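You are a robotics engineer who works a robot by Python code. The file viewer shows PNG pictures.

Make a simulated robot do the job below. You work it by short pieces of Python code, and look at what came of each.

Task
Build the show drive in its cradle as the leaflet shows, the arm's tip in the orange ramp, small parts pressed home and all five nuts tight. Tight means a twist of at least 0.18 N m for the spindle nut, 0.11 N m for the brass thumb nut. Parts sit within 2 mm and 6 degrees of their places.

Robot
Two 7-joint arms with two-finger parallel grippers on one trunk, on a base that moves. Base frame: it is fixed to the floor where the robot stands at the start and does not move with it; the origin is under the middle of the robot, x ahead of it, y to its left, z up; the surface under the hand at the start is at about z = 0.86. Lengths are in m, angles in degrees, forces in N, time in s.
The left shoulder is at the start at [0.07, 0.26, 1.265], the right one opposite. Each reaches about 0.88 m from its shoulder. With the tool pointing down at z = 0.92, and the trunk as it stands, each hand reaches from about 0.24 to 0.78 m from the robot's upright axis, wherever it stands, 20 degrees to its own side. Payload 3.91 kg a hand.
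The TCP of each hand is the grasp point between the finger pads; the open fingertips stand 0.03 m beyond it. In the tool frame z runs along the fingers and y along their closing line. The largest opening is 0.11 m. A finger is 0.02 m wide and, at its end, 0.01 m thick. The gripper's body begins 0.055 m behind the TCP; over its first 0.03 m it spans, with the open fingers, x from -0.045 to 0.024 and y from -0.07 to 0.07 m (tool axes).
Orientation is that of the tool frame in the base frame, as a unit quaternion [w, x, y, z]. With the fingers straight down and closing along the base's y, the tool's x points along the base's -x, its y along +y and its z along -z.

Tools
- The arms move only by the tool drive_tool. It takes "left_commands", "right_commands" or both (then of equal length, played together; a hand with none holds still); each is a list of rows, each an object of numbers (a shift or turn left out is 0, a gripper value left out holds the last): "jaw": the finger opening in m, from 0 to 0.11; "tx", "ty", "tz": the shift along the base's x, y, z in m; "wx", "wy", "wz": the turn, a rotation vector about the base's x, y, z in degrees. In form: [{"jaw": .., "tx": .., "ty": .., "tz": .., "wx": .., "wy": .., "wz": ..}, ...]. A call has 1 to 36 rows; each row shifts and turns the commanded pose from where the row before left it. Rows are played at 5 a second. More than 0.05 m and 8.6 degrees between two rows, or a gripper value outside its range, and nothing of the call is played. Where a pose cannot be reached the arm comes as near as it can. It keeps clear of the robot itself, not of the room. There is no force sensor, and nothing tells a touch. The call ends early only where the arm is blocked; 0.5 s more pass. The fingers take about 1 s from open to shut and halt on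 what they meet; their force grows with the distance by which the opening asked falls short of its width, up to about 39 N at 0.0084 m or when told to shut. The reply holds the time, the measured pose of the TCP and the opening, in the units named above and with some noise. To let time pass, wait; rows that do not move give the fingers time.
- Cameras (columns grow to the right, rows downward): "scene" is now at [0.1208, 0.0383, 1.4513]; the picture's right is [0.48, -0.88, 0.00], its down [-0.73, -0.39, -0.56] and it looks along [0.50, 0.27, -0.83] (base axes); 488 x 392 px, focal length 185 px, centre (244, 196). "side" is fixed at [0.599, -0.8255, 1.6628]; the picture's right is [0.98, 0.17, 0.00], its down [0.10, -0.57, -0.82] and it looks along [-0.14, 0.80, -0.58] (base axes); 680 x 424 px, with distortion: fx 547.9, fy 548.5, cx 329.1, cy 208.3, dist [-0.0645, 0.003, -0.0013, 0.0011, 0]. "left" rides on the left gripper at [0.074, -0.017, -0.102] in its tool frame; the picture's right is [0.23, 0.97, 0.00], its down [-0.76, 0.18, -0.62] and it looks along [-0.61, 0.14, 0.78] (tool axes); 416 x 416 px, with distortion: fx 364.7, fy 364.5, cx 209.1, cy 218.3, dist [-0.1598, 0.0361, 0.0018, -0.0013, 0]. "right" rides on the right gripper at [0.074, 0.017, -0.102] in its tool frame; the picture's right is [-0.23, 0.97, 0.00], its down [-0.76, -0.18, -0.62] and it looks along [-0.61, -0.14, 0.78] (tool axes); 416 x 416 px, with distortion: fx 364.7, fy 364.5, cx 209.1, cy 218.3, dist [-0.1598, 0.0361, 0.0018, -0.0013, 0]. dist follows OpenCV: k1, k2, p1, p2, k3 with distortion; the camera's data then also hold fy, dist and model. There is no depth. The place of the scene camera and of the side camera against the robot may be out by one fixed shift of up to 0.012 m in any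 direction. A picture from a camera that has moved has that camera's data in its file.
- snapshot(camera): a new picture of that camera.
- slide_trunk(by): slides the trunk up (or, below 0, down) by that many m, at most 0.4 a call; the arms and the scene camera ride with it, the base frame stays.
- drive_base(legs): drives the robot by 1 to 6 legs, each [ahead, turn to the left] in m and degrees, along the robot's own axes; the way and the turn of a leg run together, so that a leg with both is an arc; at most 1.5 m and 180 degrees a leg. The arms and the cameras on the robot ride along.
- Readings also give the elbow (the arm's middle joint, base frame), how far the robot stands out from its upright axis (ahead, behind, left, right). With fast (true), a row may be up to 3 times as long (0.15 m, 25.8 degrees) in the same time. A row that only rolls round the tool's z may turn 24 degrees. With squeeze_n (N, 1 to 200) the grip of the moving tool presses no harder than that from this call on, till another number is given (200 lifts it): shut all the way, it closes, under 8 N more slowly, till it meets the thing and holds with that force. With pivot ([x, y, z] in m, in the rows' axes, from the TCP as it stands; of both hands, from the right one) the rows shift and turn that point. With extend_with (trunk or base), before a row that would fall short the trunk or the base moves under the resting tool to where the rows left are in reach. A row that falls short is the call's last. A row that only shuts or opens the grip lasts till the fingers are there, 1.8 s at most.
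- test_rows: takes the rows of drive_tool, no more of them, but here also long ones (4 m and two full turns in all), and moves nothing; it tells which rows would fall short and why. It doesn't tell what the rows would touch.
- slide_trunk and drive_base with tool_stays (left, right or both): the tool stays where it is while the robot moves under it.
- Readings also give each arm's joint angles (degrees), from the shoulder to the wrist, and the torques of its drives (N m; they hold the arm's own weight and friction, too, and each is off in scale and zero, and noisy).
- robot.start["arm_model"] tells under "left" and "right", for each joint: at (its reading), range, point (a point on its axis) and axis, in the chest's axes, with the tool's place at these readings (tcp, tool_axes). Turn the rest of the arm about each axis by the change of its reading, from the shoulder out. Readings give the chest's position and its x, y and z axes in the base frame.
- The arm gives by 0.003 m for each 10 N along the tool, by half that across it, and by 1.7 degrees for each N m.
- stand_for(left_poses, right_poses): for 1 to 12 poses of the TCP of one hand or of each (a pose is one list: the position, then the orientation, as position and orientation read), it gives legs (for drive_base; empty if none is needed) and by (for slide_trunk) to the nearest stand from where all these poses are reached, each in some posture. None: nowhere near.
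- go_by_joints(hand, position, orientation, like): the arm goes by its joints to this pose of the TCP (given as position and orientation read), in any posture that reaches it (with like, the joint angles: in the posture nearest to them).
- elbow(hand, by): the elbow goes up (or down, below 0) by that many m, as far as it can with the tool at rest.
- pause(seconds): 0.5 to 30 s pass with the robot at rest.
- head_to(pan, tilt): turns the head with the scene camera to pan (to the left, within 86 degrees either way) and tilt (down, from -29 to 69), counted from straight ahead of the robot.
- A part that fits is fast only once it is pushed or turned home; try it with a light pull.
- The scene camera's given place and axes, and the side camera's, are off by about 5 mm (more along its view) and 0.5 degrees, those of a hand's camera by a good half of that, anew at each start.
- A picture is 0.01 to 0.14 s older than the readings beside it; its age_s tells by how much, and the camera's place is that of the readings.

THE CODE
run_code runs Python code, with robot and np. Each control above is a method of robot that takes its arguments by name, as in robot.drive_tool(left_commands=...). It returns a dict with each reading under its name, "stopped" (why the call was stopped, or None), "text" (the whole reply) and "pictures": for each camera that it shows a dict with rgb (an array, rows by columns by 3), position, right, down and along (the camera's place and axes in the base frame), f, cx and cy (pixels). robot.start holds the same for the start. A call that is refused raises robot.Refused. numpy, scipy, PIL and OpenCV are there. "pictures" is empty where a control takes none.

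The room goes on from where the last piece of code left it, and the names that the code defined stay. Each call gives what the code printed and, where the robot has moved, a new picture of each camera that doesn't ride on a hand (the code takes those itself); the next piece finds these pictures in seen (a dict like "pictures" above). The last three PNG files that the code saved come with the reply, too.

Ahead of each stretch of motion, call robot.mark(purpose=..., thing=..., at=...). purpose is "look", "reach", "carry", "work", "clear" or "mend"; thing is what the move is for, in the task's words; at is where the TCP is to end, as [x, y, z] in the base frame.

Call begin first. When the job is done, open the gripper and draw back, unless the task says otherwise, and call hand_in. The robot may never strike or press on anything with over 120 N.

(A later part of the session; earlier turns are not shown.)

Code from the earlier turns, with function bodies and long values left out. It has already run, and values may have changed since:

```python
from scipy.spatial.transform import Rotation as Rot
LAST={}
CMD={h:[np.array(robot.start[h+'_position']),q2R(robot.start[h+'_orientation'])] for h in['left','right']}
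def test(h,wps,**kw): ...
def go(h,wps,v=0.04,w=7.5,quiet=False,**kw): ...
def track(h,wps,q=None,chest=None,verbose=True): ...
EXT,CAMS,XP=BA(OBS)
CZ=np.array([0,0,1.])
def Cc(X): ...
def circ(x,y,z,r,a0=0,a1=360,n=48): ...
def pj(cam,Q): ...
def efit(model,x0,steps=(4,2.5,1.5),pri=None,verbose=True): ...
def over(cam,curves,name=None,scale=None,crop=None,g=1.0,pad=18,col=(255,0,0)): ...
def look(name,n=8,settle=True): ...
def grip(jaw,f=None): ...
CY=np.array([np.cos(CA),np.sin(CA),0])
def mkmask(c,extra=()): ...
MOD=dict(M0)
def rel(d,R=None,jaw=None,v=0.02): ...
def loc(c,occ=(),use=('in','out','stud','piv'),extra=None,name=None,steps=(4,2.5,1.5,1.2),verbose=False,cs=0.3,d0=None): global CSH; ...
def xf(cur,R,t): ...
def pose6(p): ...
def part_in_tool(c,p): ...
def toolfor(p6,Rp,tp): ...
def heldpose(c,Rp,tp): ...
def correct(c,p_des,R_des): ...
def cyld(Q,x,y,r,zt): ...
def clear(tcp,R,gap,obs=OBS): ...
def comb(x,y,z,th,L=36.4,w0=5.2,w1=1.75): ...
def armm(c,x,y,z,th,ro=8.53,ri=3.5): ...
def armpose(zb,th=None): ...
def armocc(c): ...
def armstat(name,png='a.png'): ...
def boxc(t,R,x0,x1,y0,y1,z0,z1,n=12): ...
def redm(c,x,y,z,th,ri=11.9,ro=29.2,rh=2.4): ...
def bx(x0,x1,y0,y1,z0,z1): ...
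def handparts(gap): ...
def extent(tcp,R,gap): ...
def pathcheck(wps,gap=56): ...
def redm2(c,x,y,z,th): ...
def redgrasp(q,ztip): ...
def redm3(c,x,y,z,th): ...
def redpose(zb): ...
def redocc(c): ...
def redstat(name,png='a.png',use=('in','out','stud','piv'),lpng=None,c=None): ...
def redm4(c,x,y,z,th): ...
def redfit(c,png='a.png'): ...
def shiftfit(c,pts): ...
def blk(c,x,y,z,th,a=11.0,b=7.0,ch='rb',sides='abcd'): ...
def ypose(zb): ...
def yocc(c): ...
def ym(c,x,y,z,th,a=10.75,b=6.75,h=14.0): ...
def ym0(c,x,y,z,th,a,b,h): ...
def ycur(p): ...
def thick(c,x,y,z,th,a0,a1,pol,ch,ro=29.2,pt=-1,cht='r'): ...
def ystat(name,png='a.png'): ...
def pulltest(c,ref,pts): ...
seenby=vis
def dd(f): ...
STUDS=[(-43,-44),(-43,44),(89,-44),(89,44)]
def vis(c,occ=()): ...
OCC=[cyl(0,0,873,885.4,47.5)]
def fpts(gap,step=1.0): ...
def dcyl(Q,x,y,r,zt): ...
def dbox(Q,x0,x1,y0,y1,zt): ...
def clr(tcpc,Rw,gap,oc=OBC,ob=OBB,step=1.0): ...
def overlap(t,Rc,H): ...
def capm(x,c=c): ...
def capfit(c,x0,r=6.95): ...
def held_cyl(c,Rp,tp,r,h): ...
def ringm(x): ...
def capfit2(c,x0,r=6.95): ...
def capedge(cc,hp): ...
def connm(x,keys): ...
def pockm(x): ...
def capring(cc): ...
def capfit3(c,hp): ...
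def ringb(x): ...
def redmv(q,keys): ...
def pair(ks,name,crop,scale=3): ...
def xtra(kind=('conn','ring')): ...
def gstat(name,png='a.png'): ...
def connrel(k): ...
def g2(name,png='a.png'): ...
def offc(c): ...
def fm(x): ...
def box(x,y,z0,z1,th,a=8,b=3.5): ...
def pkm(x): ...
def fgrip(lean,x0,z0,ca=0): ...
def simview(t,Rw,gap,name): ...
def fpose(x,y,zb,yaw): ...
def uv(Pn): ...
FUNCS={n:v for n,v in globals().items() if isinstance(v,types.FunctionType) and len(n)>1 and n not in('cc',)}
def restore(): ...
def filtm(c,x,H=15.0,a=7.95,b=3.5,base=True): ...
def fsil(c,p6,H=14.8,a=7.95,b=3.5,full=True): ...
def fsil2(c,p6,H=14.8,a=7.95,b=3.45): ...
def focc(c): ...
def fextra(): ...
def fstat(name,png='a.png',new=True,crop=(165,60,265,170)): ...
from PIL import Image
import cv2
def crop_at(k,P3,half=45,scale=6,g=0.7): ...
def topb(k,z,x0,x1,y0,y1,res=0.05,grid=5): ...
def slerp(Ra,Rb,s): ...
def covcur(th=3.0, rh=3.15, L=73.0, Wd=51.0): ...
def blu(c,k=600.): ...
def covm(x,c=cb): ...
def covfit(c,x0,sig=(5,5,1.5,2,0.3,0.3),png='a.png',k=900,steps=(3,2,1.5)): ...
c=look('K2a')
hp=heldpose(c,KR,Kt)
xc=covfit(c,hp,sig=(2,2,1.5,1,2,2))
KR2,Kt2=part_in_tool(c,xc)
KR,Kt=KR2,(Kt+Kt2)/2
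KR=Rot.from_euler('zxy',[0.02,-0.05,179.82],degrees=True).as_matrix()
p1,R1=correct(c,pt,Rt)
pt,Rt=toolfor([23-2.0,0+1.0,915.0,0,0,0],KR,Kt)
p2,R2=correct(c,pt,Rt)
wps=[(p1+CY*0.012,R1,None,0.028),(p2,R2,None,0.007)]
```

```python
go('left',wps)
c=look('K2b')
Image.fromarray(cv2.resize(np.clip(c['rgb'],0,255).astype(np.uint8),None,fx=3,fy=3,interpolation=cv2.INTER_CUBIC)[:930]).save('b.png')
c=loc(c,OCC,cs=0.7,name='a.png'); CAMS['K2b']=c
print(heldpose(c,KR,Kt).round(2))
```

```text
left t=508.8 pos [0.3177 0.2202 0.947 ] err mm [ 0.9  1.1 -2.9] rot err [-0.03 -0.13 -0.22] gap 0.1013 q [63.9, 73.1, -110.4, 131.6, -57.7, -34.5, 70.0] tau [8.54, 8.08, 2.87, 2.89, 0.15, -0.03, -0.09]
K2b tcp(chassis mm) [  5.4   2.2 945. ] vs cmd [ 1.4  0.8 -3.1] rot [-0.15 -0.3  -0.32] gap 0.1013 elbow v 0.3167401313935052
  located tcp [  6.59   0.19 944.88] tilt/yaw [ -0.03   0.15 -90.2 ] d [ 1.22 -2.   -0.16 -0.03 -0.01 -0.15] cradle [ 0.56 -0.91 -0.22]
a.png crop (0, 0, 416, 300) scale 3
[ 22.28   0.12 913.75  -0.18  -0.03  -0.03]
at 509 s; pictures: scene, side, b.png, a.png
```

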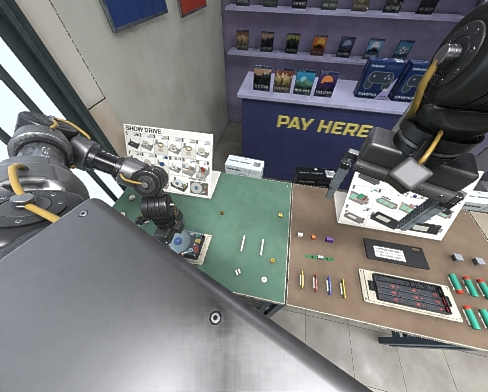

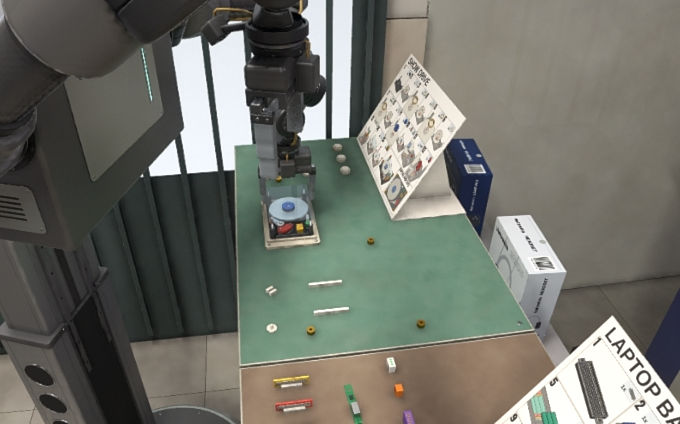

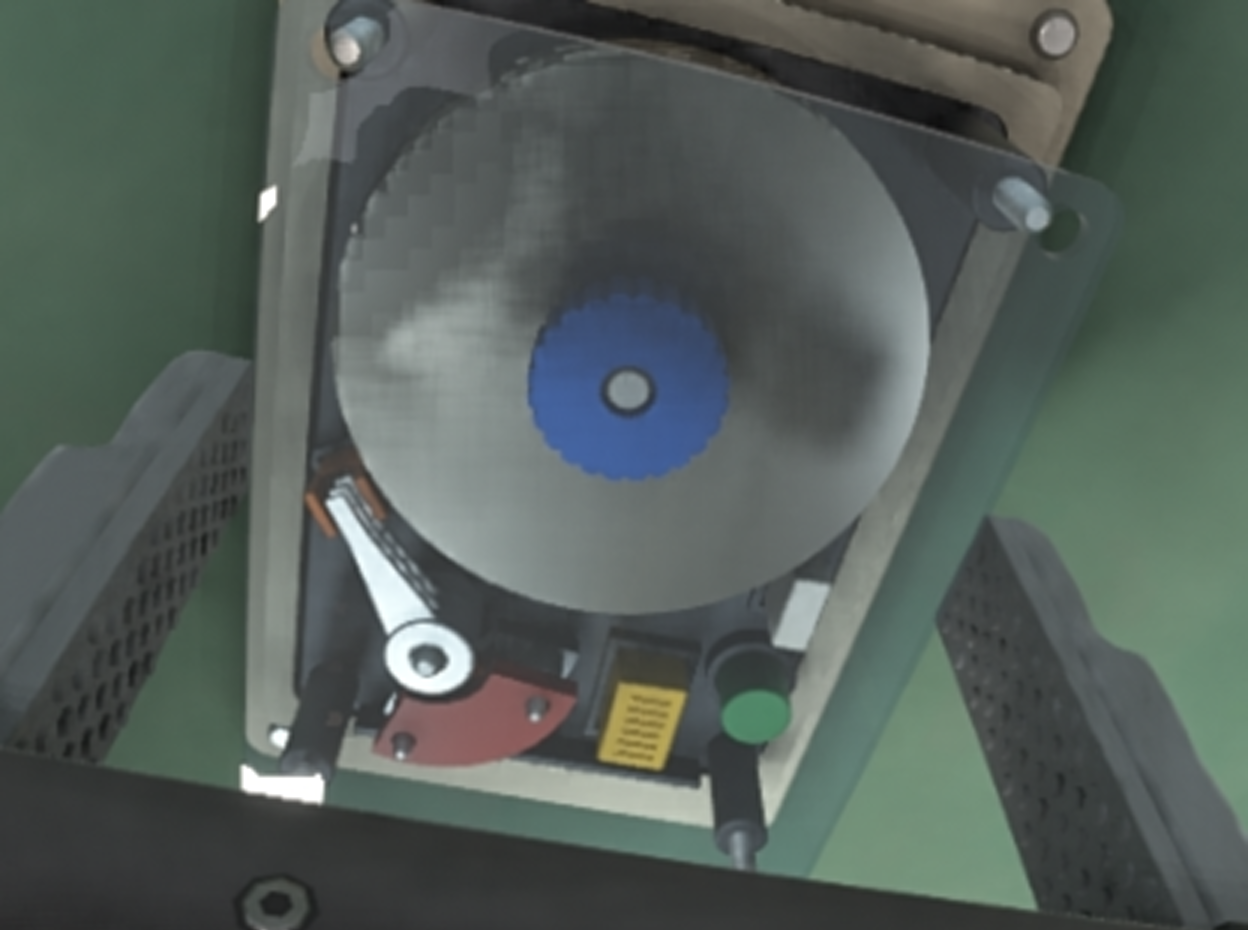

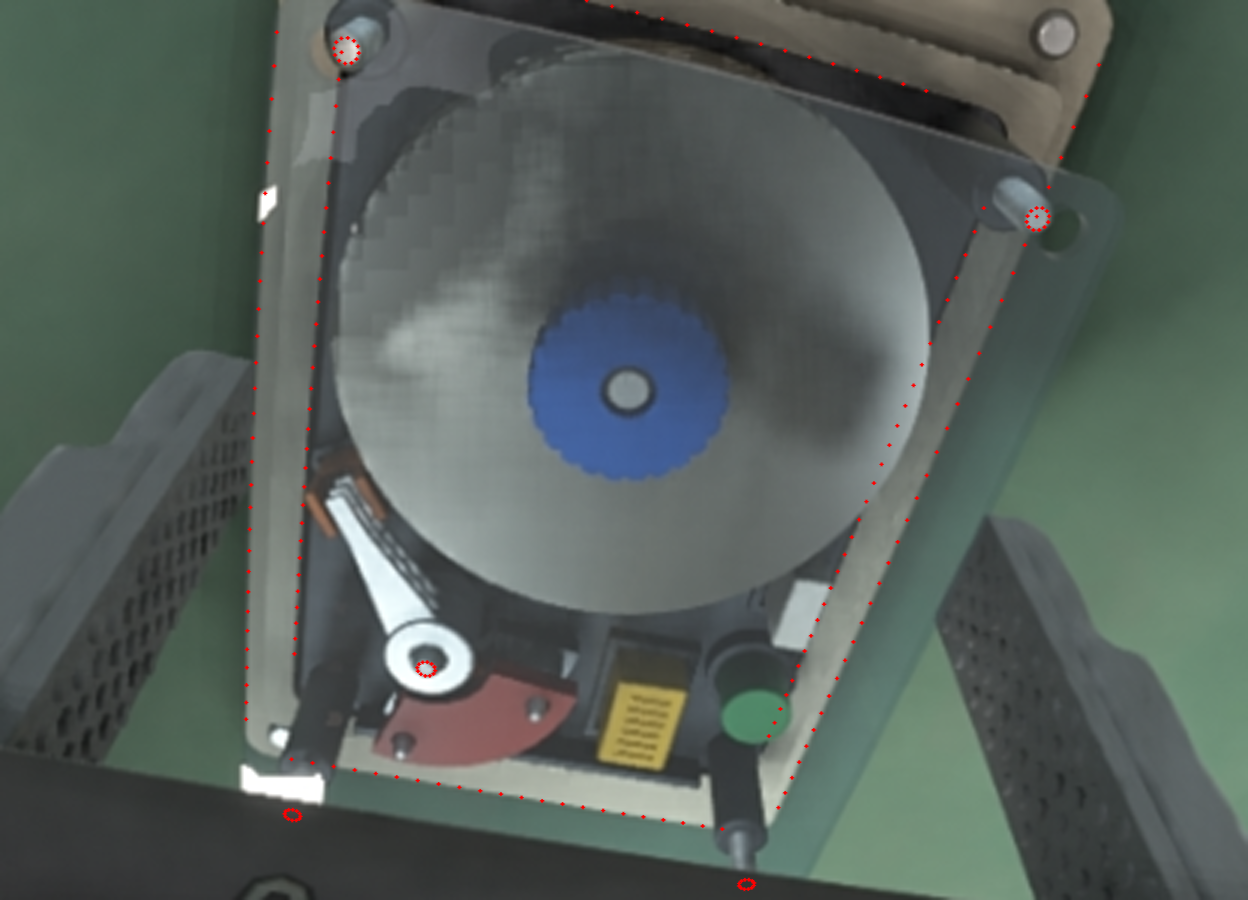

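```python
print(MOD)
def kfeat():
    o=[(circ(x,y,908.8,MOD['rs'] if isinstance(MOD,dict) and 'rs' in MOD else 1.8,n=16),-1,'g') for x,y in STUDS[:2]]
    return o
def zoom2(c,hp,png):
    R_,t_=pose6(hp); ims=[]
    for (x,y) in STUDS[:2]:
        cur=[circ(x,y,908.8,1.8,n=16),circ(x,y,897,5.2,n=30),xf(circ(-66,y,3.0,3.15,n=20),R_,t_)]
        u=pj(c,np.array([[x,y,908.8]],float))[0].round().astype(int); 
        x0=int(np.clip(u[0]-26,0,416-52)); y0=int(np.clip(u[1]-26,0,416-52))
        ims.append(over(c,cur,None,scale=12,crop=(x0,y0,x0+52,y0+52),g=0.7))
    Image.fromarray(np.hstack(ims)).save(png)
FUNCS['zoom2']=zoom2
zoom2(c,heldpose(c,KR,Kt),'a.png')
```

```text
{'iy': np.float64(51.63411928142587), 'ix': np.float64(-50.70954265982251), 'iz': np.float64(870.730412002493), 'oy': np.float64(62.926971109189815), 'ox0': np.float64(-71.94012690808138), 'ox1': np.float64(118.2286399969703), 'oz': np.float64(865.7090831646323), 'cy': np.float64(0.08847053828719154), 'ca': np.float64(0.07662912116430652), 'sz': np.float64(908.7581489178386), 'sr': np.float64(1.4918960481845494), 'scx0': -63.85, 'scx1': 109.7, 'scy': 53.8, 'scz': 866.9, 'scr': 2.9, 'pz': 897.0, 'pr': 5.2, 'px': np.float64(63.22794111615808), 'py': np.float64(-24.02187451807405), 'pvz': np.float64(891.1101967857518), 'pvr': np.float64(1.6725147952764994), 'spz': 892.7, 'spr': 3.0}
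at 509 s; pictures: a.png
```

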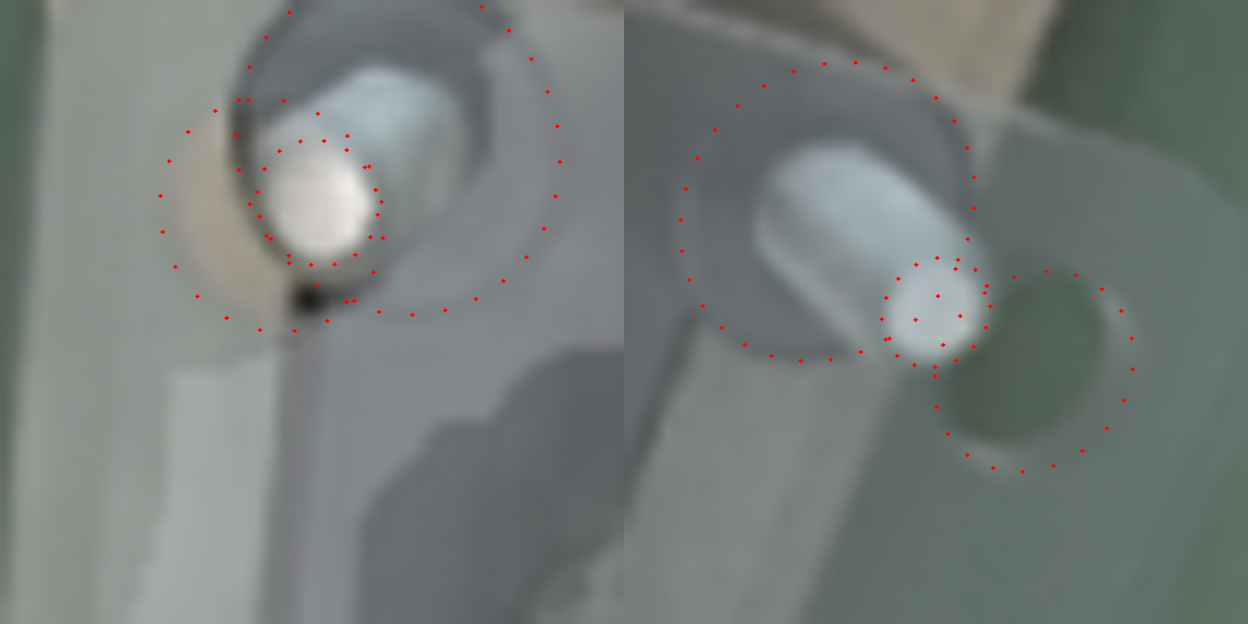

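```python
def kstat(name,png='a.png'):
    c=look(name); c=loc(c,OCC,cs=0.4,use=('out','stud','piv','sp')); CAMS[name]=c
    hp=heldpose(c,KR,Kt); R_,t_=pose6(hp)
    e=[(R_@np.array([x-23,y,0])+t_-np.array([x,y,908.8])).round(2).tolist() for x,y in STUDS]
    print('  cover',hp.round(2),'holes-studs',e,'tau',LAST['left_joint torques'])
    zoom2(c,hp,png); return c
FUNCS['kstat']=kstat
pt,Rt=toolfor([23,0,910.4,0,0,0],KR,Kt); p1,R1=correct(c,pt,Rt)
go('left',[(p1,R1,None,0.002)])
c=kstat('K2c')
```

```text
left t=510.0 pos [0.3175 0.2209 0.9438] err mm [ 0.7  2.6 -2.8] rot err [-0.13 -0.2   0.17] gap 0.1013 q [63.3, 73.0, -110.4, 131.0, -56.9, -34.7, 69.8] tau [8.25, 7.76, 2.63, 3.06, 0.18, -0.1, -0.13]
K2c tcp(chassis mm) [  4.9   1.1 942.1] vs cmd [ 0.1  1.6 -2.7] rot [-0.2  -0.28 -0.02] gap 0.1013 elbow v 0.3151278835651055
  located tcp [  6.48  -0.38 941.66] tilt/yaw [ -0.06   0.2  -89.71] d [ 1.61 -1.44 -0.4   0.04  0.03 -0.15] cradle [ 0.56 -0.88 -0.26]
  cover [ 22.13  -0.32 910.51   0.31  -0.05   0.03] holes-studs [[-0.63, -0.67, 1.78], [-1.1, -0.67, 1.71], [-0.63, 0.03, 1.72], [-1.1, 0.03, 1.64]] tau [8.88, 8.07, 2.65, 2.87, 0.06, -0.01, -0.08]
at 511 s; pictures: scene, side, a.png
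```

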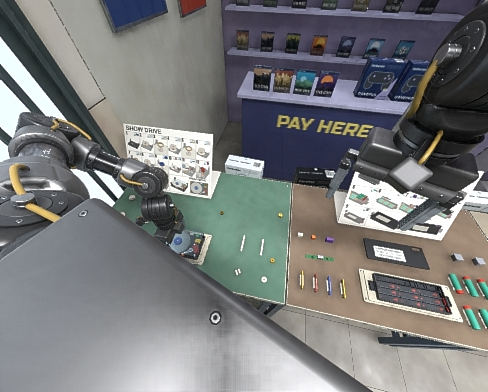

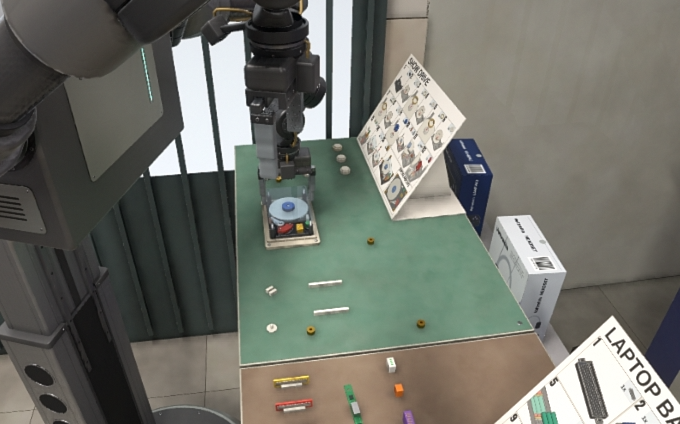

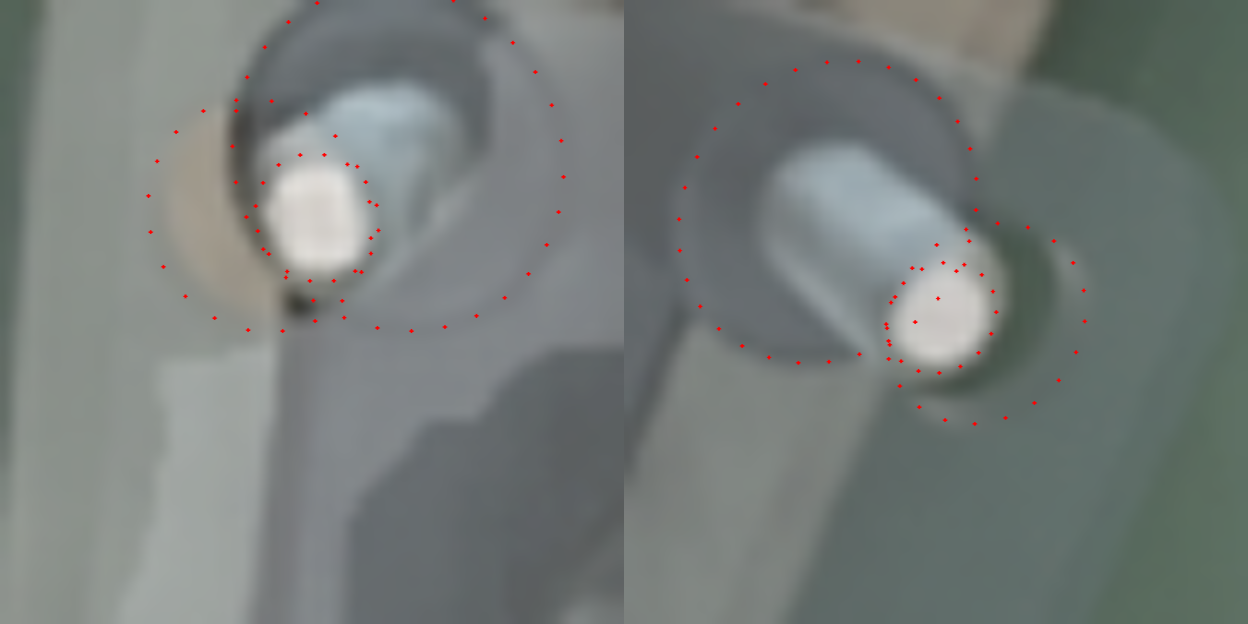

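```python
pt,Rt=toolfor([23,0,909.3,0.05,0,0],KR,Kt); p1,R1=correct(c,pt,Rt)
go('left',[(p1,R1,None,0.002)])
c=kstat('K2d')
```

```text
left t=511.2 pos [0.3179 0.2185 0.9425] err mm [ 0.5  0.8 -2.9] rot err [-0.12 -0.14 -0.05] gap 0.1013 q [64.4, 72.2, -112.3, 130.5, -56.0, -34.8, 69.3] tau [8.12, 7.13, 2.9, 2.7, 0.15, -0.08, -0.07]
K2d tcp(chassis mm) [  6.9   1.1 941.2] vs cmd [ 0.2  0.4 -2.4] rot [-0.11 -0.13 -0.2 ] gap 0.1013 elbow v 0.3103677338716632
  located tcp [  8.02   0.3  940.72] tilt/yaw [ -0.11   0.28 -90.18] d [ 1.09 -0.84 -0.49  0.05 -0.02 -0.18] cradle [ 0.56 -0.9  -0.27]
  cover [ 23.61   0.22 909.55  -0.16  -0.07   0.13] holes-studs [[0.49, 0.41, 0.94], [0.74, 0.41, 0.84], [0.49, 0.04, 0.65], [0.74, 0.04, 0.55]] tau [9.34, 7.81, 2.77, 2.86, 0.1, -0.03, -0.08]
at 512 s; pictures: scene, side, a.png
```

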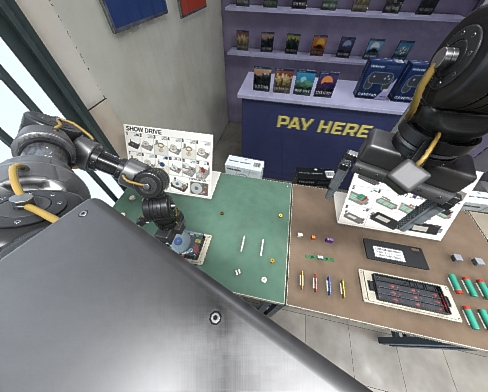

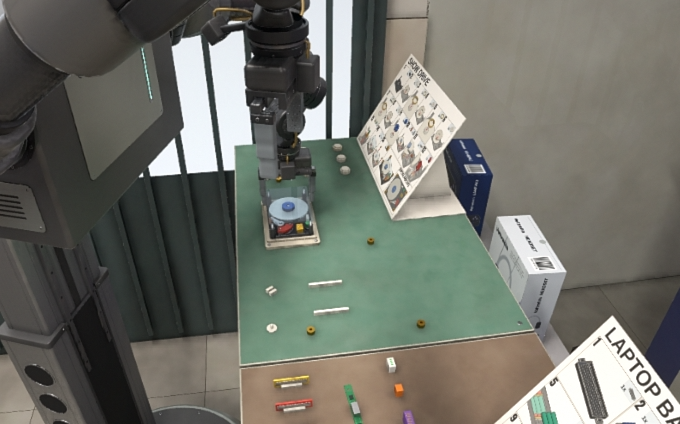

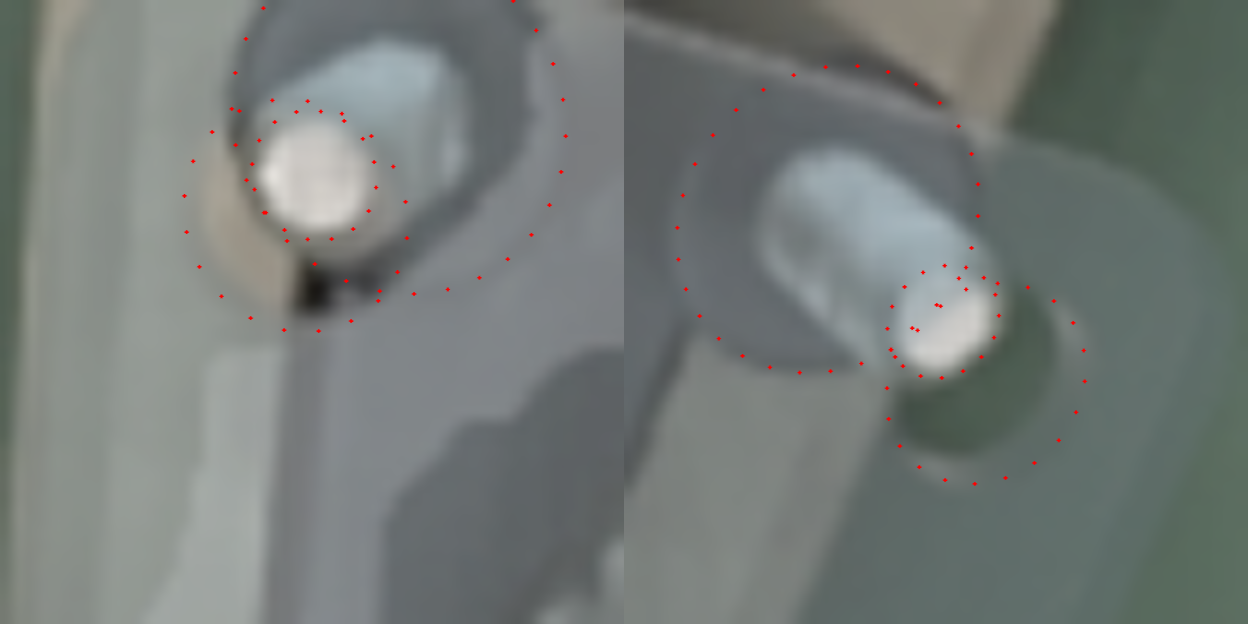

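```python
pt,Rt=toolfor([23.15,0.05,905.0,-0.05,0,0],KR,Kt); p1,R1=correct(c,pt,Rt)
go('left',[(p1+CZ*0.0038,R1,None,0.002),(p1,R1,None,0.0013)])
c=kstat('K2e')
```

```text
left t=513.0 pos [0.3184 0.2183 0.936 ] err mm [ 1.3  0.2 -4.8] rot err [-0.09 -0.13 -0.26] gap 0.1013 q [63.4, 72.1, -112.3, 129.5, -54.6, -35.0, 67.9] tau [8.58, 8.05, 2.6, 2.8, 0.18, -0.15, -0.1]
K2e tcp(chassis mm) [  7.2   1.1 936.2] vs cmd [ 0.6 -0.3 -2.8] rot [-0.06 -0.11 -0.29] gap 0.1013 elbow v 0.31345226976691803
  located tcp [  7.2    0.61 935.74] tilt/yaw [ -0.02   0.19 -90.21] d [-0.02 -0.48 -0.42  0.   -0.03 -0.22] cradle [ 0.56 -0.92 -0.22]
  cover [ 22.87   0.56 904.6   -0.19  -0.01   0.01] holes-studs [[-0.28, 0.78, -4.19], [0.01, 0.78, -4.2], [-0.28, 0.34, -4.21], [0.01, 0.34, -4.22]] tau [9.38, 7.52, 2.84, 2.66, 0.01, -0.07, -0.06]
at 514 s; pictures: scene, side, a.png
```

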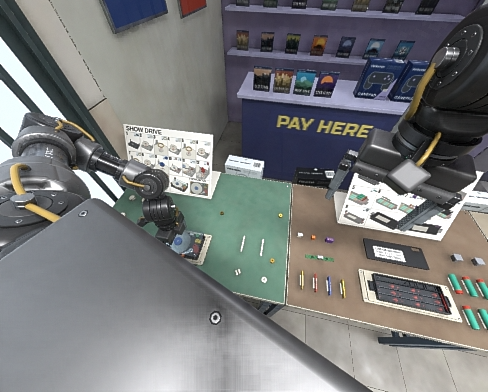

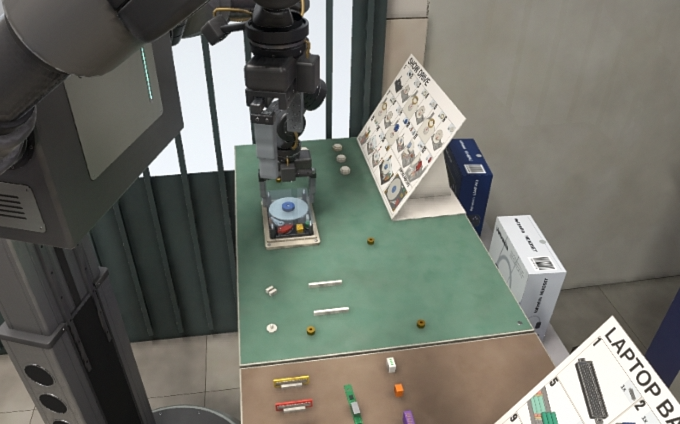

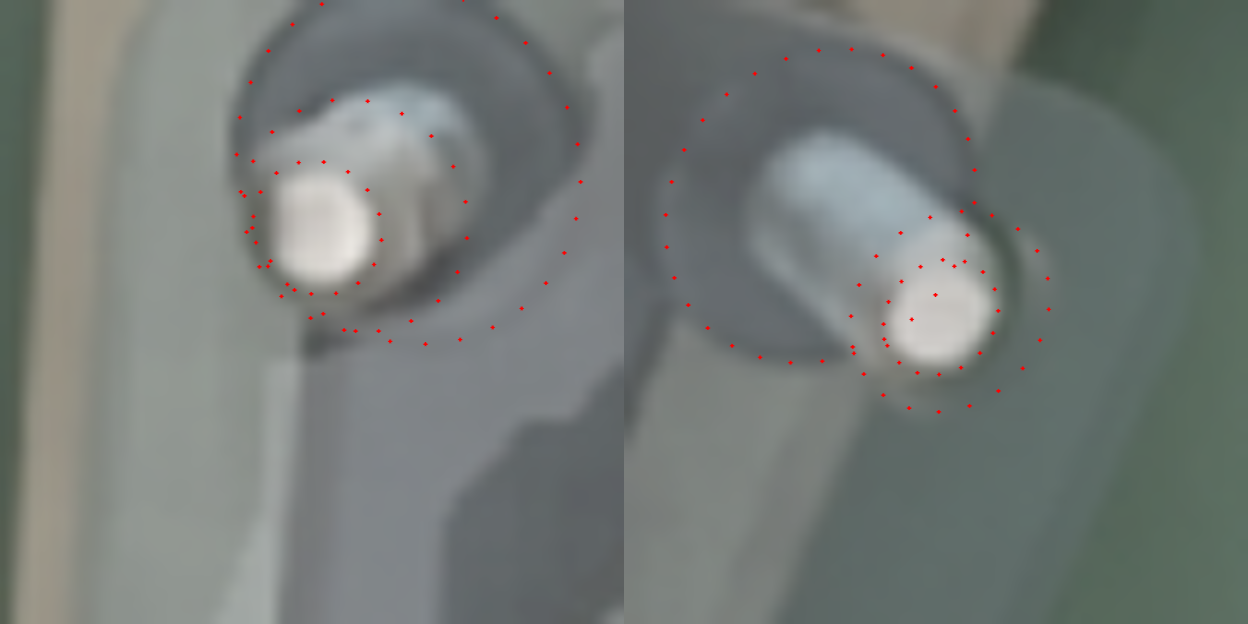

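```python
pt,Rt=toolfor([23.0,0.15,896.4,-0.08,0,0],KR,Kt); p1,R1=correct(c,pt,Rt)
go('left',[(p1,R1,None,0.0022)])
c=kstat('K2f')
```

```text
left t=515.2 pos [0.3179 0.217  0.9298] err mm [ 1.2 -0.8 -2.8] rot err [ 0.35 -0.3  -0.04] gap 0.1013 q [62.3, 71.3, -112.4, 128.8, -53.6, -36.0, 67.9] tau [9.77, 6.98, 2.98, 3.29, 0.32, 0.07, -0.03]
K2f tcp(chassis mm) [  8.2   0.5 928.6] vs cmd [ 0.8 -1.1 -2.2] rot [ 0.29 -0.29 -0.18] gap 0.1013 elbow v 0.3095676587683028
  located tcp [  8.2   -0.27 928.54] tilt/yaw [  0.15   0.42 -90.05] d [ 0.03 -0.81 -0.09 -0.12 -0.01 -0.29] cradle [ 0.56 -0.64 -0.32]
  cover [ 23.78  -0.15 897.36  -0.03   0.22   0.17] holes-studs [[0.75, -0.11, -11.42], [0.8, -0.11, -11.08], [0.75, -0.18, -11.81], [0.8, -0.18, -11.47]] tau [9.39, 7.08, 3.03, 3.37, 0.42, 0.13, -0.08]
at 516 s; pictures: scene, side, a.png
```

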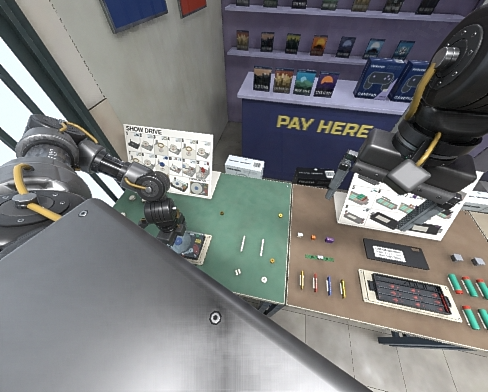

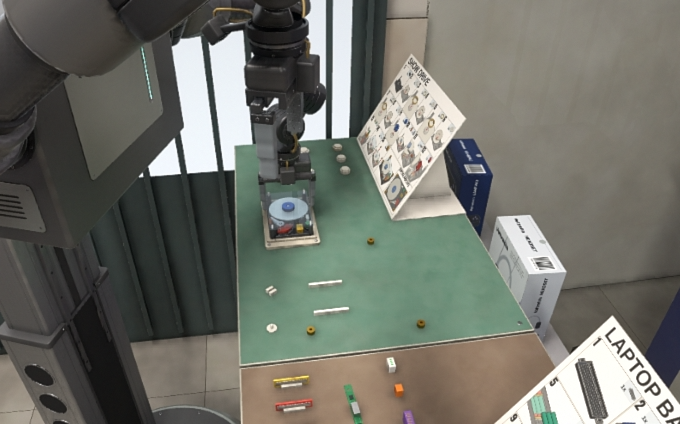

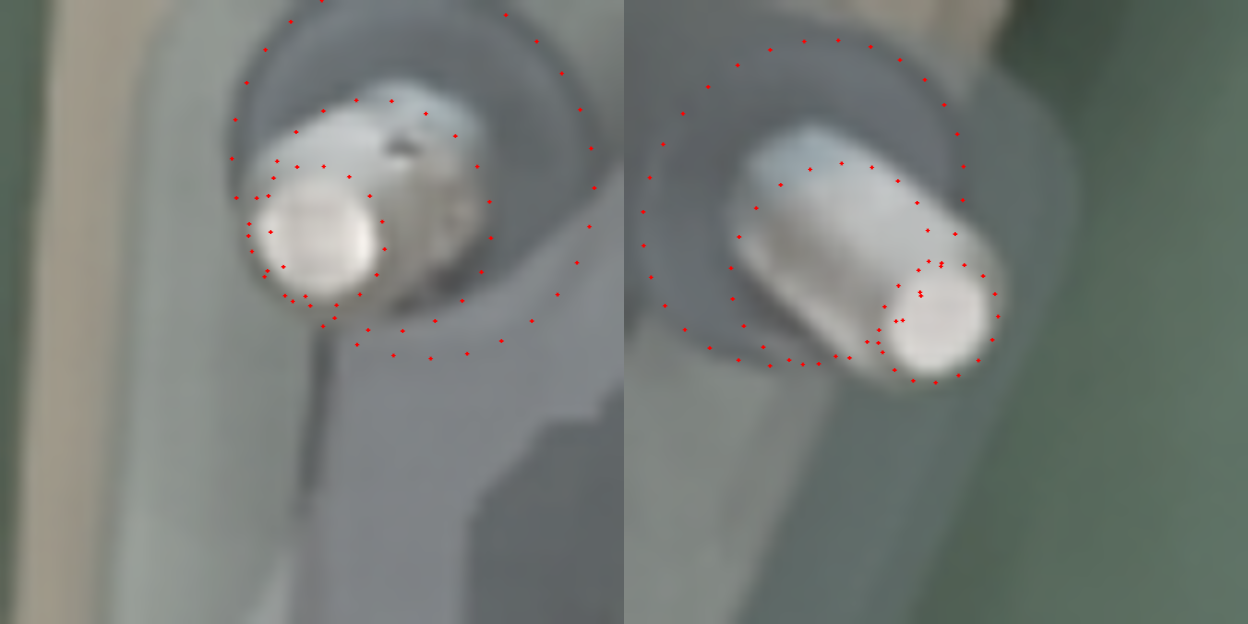

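```python
go('left',[rel((-0.7,0,-2.2),v=0.0011)])
c=kstat('K2g')
```

```text
left t=517.3 pos [0.317  0.2178 0.9291] err mm [ 0.5 -0.7 -1.3] rot err [ 0.01 -0.19 -0.11] gap 0.1013 q [62.0, 71.4, -112.4, 128.4, -53.1, -35.7, 67.3] tau [8.39, 8.29, 2.34, 2.25, 0.08, 0.01, -0.18]
K2g tcp(chassis mm) [  7.1   0.1 927.2] vs cmd [ 0.2 -0.9 -1.4] rot [ 0.16 -0.1  -0.17] gap 0.1013 elbow v 0.3125857101049926
  located tcp [  7.19  -0.64 927.1 ] tilt/yaw [ -0.03   0.27 -90.03] d [ 0.1  -0.73 -0.1  -0.14 -0.02 -0.28] cradle [ 0.56 -0.61 -0.3 ]
  cover [ 22.81  -0.63 895.94  -0.01   0.01   0.09] holes-studs [[-0.19, -0.62, -12.77], [-0.18, -0.62, -12.76], [-0.19, -0.64, -12.97], [-0.18, -0.64, -12.95]] tau [8.51, 7.69, 2.17, 2.52, -0.02, -0.19, 0.05]
at 518 s; pictures: scene, side, a.png
```

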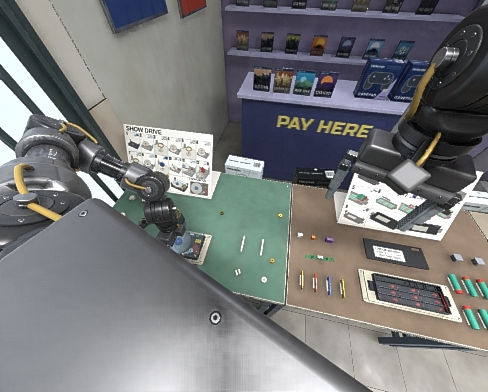

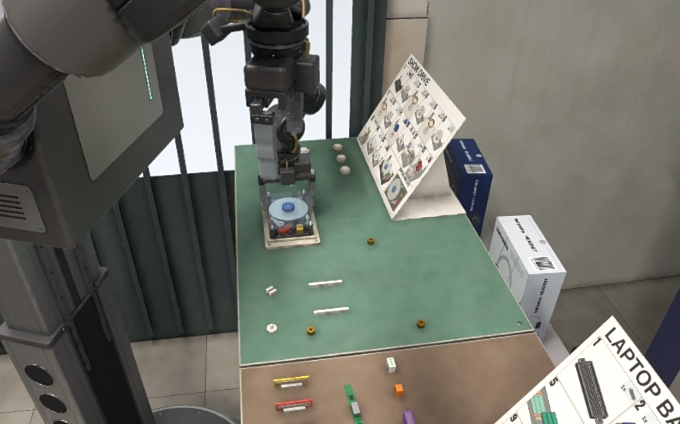

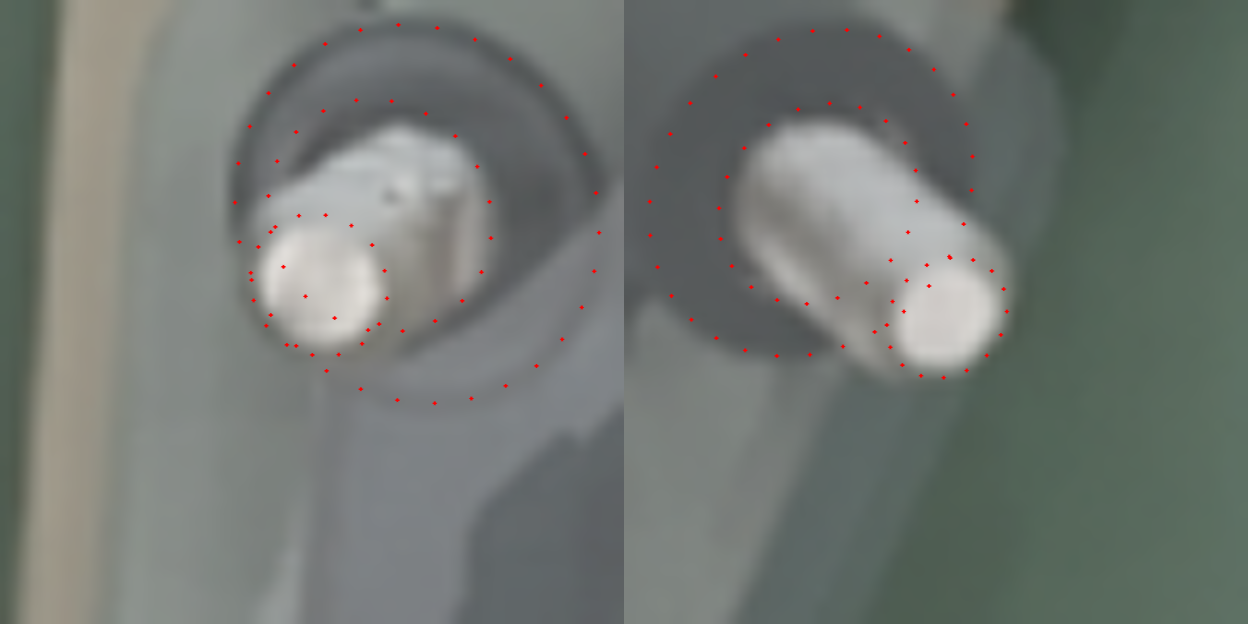

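```python
robot.mark(purpose="clear",thing="clear cover",at=list(map(float,CMD['left'][0]+CZ*0.02)))
grip(0.11,200)
c=look('K2h'); c=loc(c,OCC,cs=0.4,use=('out','stud','piv','sp')); CAMS['K2h']=c
Image.fromarray(cv2.resize(np.clip(c['rgb'],0,255).astype(np.uint8),None,fx=3,fy=3,interpolation=cv2.INTER_CUBIC)[:930]).save('b.png')
```

```text
left t=518.3 pos [0.3176 0.218  0.9269] err mm [ 1.1 -0.5 -3.5] rot err [ 0.14 -0.   -0.11] gap 0.1099 q [61.9, 71.3, -112.4, 128.2, -53.0, -35.8, 67.2] tau [8.41, 7.68, 2.63, 2.98, 0.15, -0.08, -0.12]
K2h tcp(chassis mm) [  7.9   0.1 925.4] vs cmd [ 0.5 -1.7 -3.2] rot [ 0.16 -0.08 -0.18] gap 0.1099 elbow v 0.311385974183382
  located tcp [  7.13  -0.59 925.9 ] tilt/yaw [ -0.04   0.34 -90.03] d [-0.75 -0.68  0.5  -0.07 -0.02 -0.27] cradle [ 0.56 -0.64 -0.34]
at 519 s; pictures: scene, side, b.png
```

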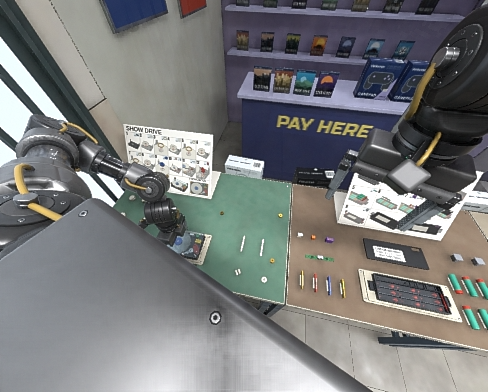

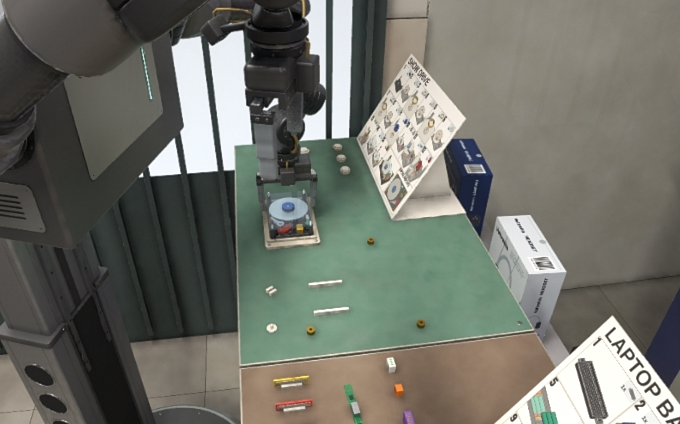

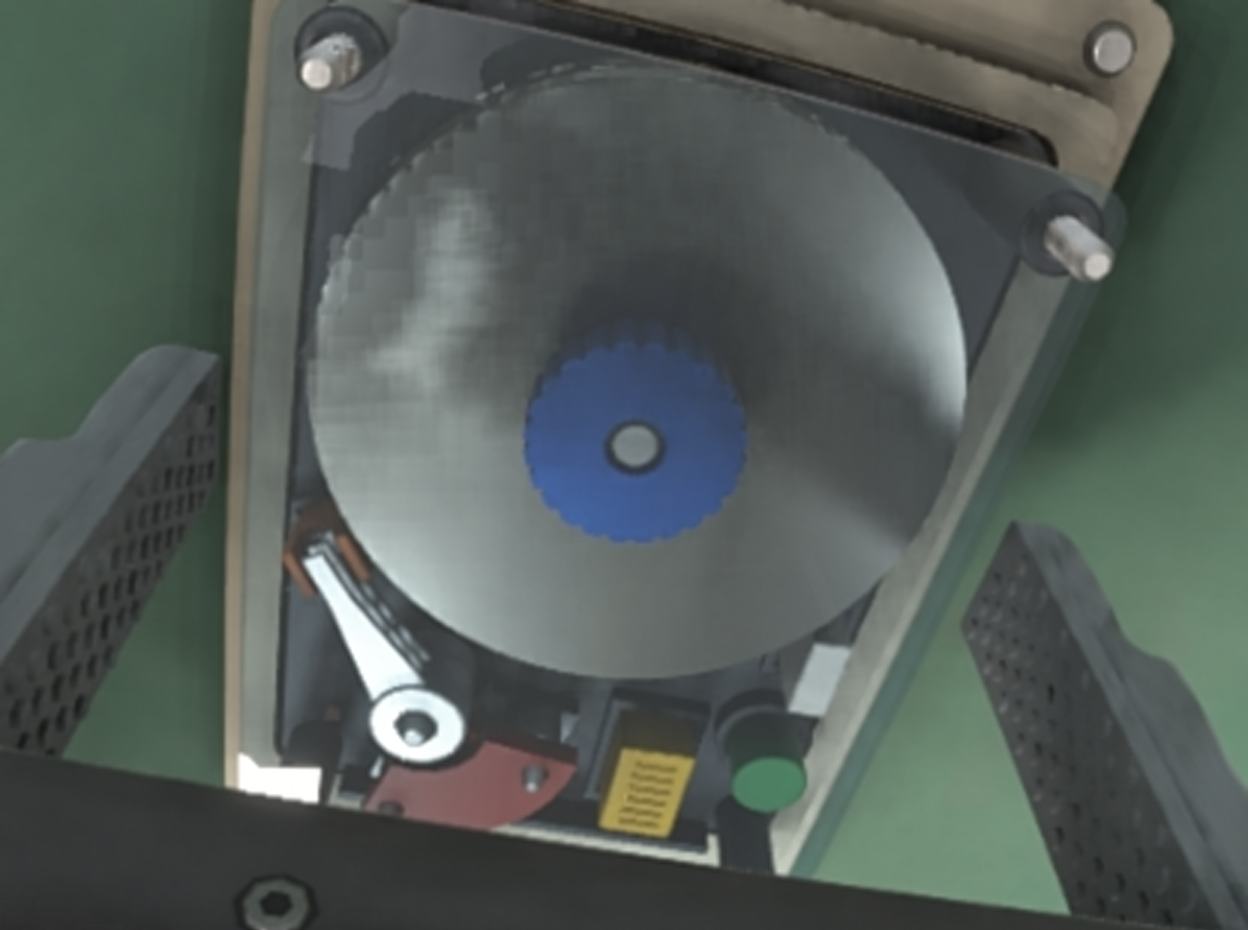

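```python
NUTS=[(128.5,181),(393,222),(378,10),(-168,-12)]
for q in NUTS: print(q,sorted(seenby((q[0],q[1],866)),key=lambda r:r[2])[:8])
ims=[]
for q in NUTS:
    for k,_,_ in sorted(seenby((q[0],q[1],866)),key=lambda r:r[2])[:3]:
        ims.append(crop_at(k,(q[0],q[1],863),half=36,scale=5,g=0.8))
while len(ims)%3: ims.append(np.zeros_like(ims[0]))
Image.fromarray(np.vstack([np.hstack(ims[i:i+3]) for i in range(0,len(ims),3)])).save('a.png')
```

```text
(128.5, 181) [('F3c', [379.0, 240.0], 275), ('F3d', [380.0, 241.0], 275), ('F3f', [381.0, 241.0], 275), ('F3a', [379.0, 239.0], 276), ('F3b', [379.0, 239.0], 276), ('F3e', [379.0, 239.0], 276), ('F2b', [379.0, 235.0], 277), ('F2c', [379.0, 235.0], 277)]
(393, 222) [('M1a', [396.0, 144.0], 387)]
(378, 10) []
(-168, -12) [('F1b', [398.0, 51.0], 122), ('F1c', [397.0, 51.0], 123), ('H2', [41.0, 145.0], 208), ('H1', [246.0, 211.0], 265)]
at 519 s; pictures: a.png
```

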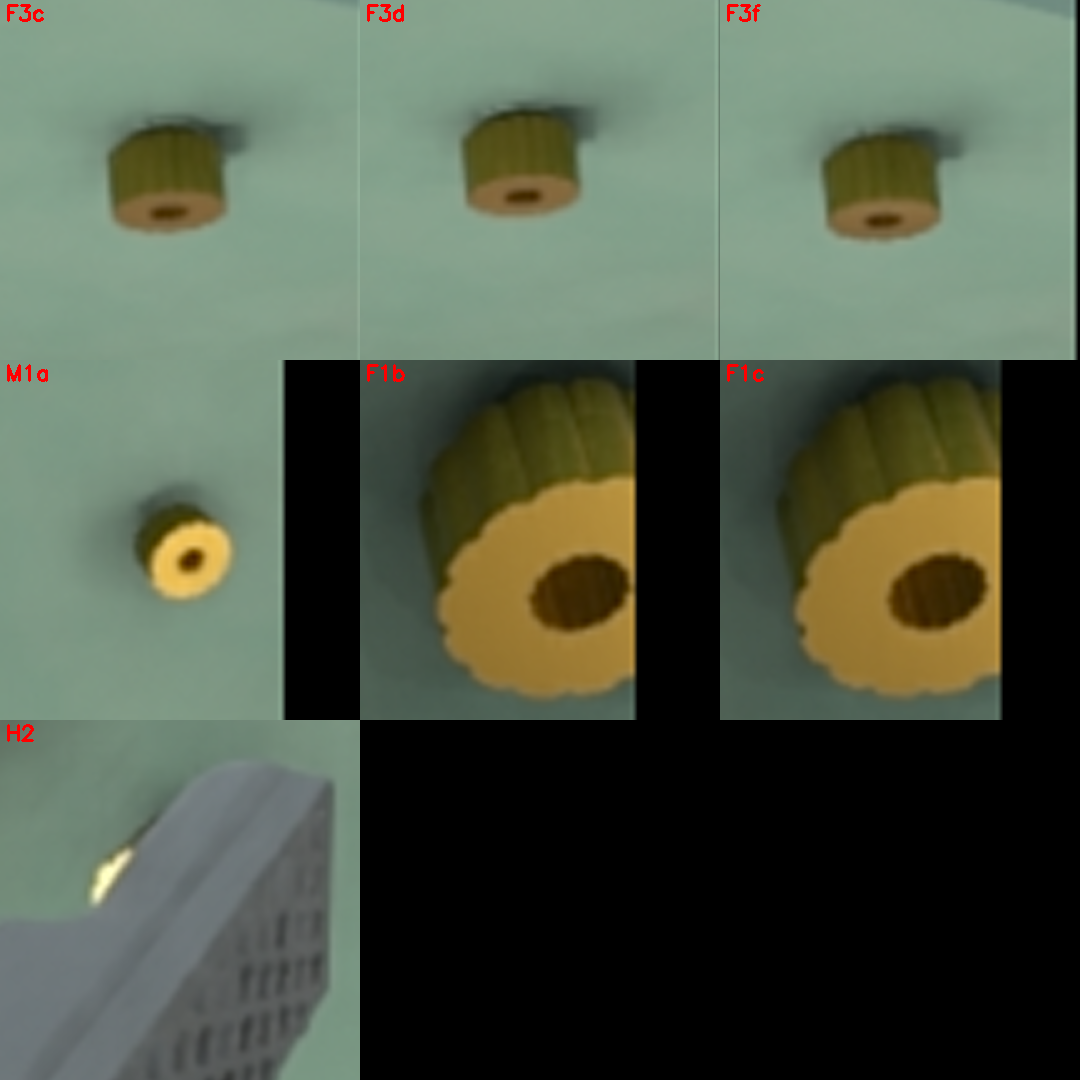

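```python
def bn(c,x,base=True,zb=None):
    # x: x,y,ztop,r,rh ; silhouette of the base on the camera side
    pc=Cc(c['position'])[0]; a=np.degrees(np.arctan2(pc[1]-x[1],pc[0]-x[0]))
    o=[(c,circ(x[0],x[1],x[2],x[3],n=48),-1,'rb'),(c,circ(x[0],x[1],x[2],x[4],n=20),1,'r')]
    if base: o.append((c,circ(x[0],x[1],858.3 if zb is None else zb,x[3],a-60,a+60,n=16),-1,'rb'))
    return o
FUNCS['bn']=bn
ims=[]
for k,q in (('F1b',(-168,-12)),('F3f',(128.5,181)),('M1a',(393,222)),('C1a',(-168,-12))):
    cc=dict(CAMS[k]); cc.pop('mask',None)
    x0=np.array([q[0],q[1],868.3,8,2.7])
    x=efit(lambda x:bn(cc,x),x0,steps=(6,4,2,1.5),pri=lambda y:(y-x0)/np.array([5,5,2,1,1]))
    ims.append(cv2.resize(over(cc,[m[1] for m in bn(cc,x)],None,pad=8),(450,450)))
Image.fromarray(np.vstack([np.hstack(ims[:2]),np.hstack(ims[2:])])).save('a.png')
print(LAST['chest position'],LAST['left_joint angles'])
print(robot.start['arm_model']['left'] if False else '')
```

```text
fit [-167.9   -10.27  867.27    8.06    2.82] sd [0.04 0.05 0.07 0.04 0.02] n [29, 16, 13] med px [0.29, 0.07, 0.2]
fit [132.94 180.92 867.41   7.99   2.53] sd [0.2  0.15 0.1  0.07 0.09] n [48, 20, 16] med px [0.18, 0.18, 0.5]
fit [393.56 218.87 866.07   8.09   2.5 ] sd [0.07 0.12 0.18 0.05 0.07] n [48, 20, 9] med px [0.09, 0.08, 0.08]
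fit [-171.64  -13.11  866.94    8.06    2.59] sd [0.08 0.07 0.09 0.04 0.05] n [48, 20, 16] med px [0.1, 0.09, 0.15]
[0.0577, -0.1812, 1.394] [61.9, 71.3, -112.4, 128.3, -53.0, -35.8, 67.2]
at 519 s; pictures: a.png
```

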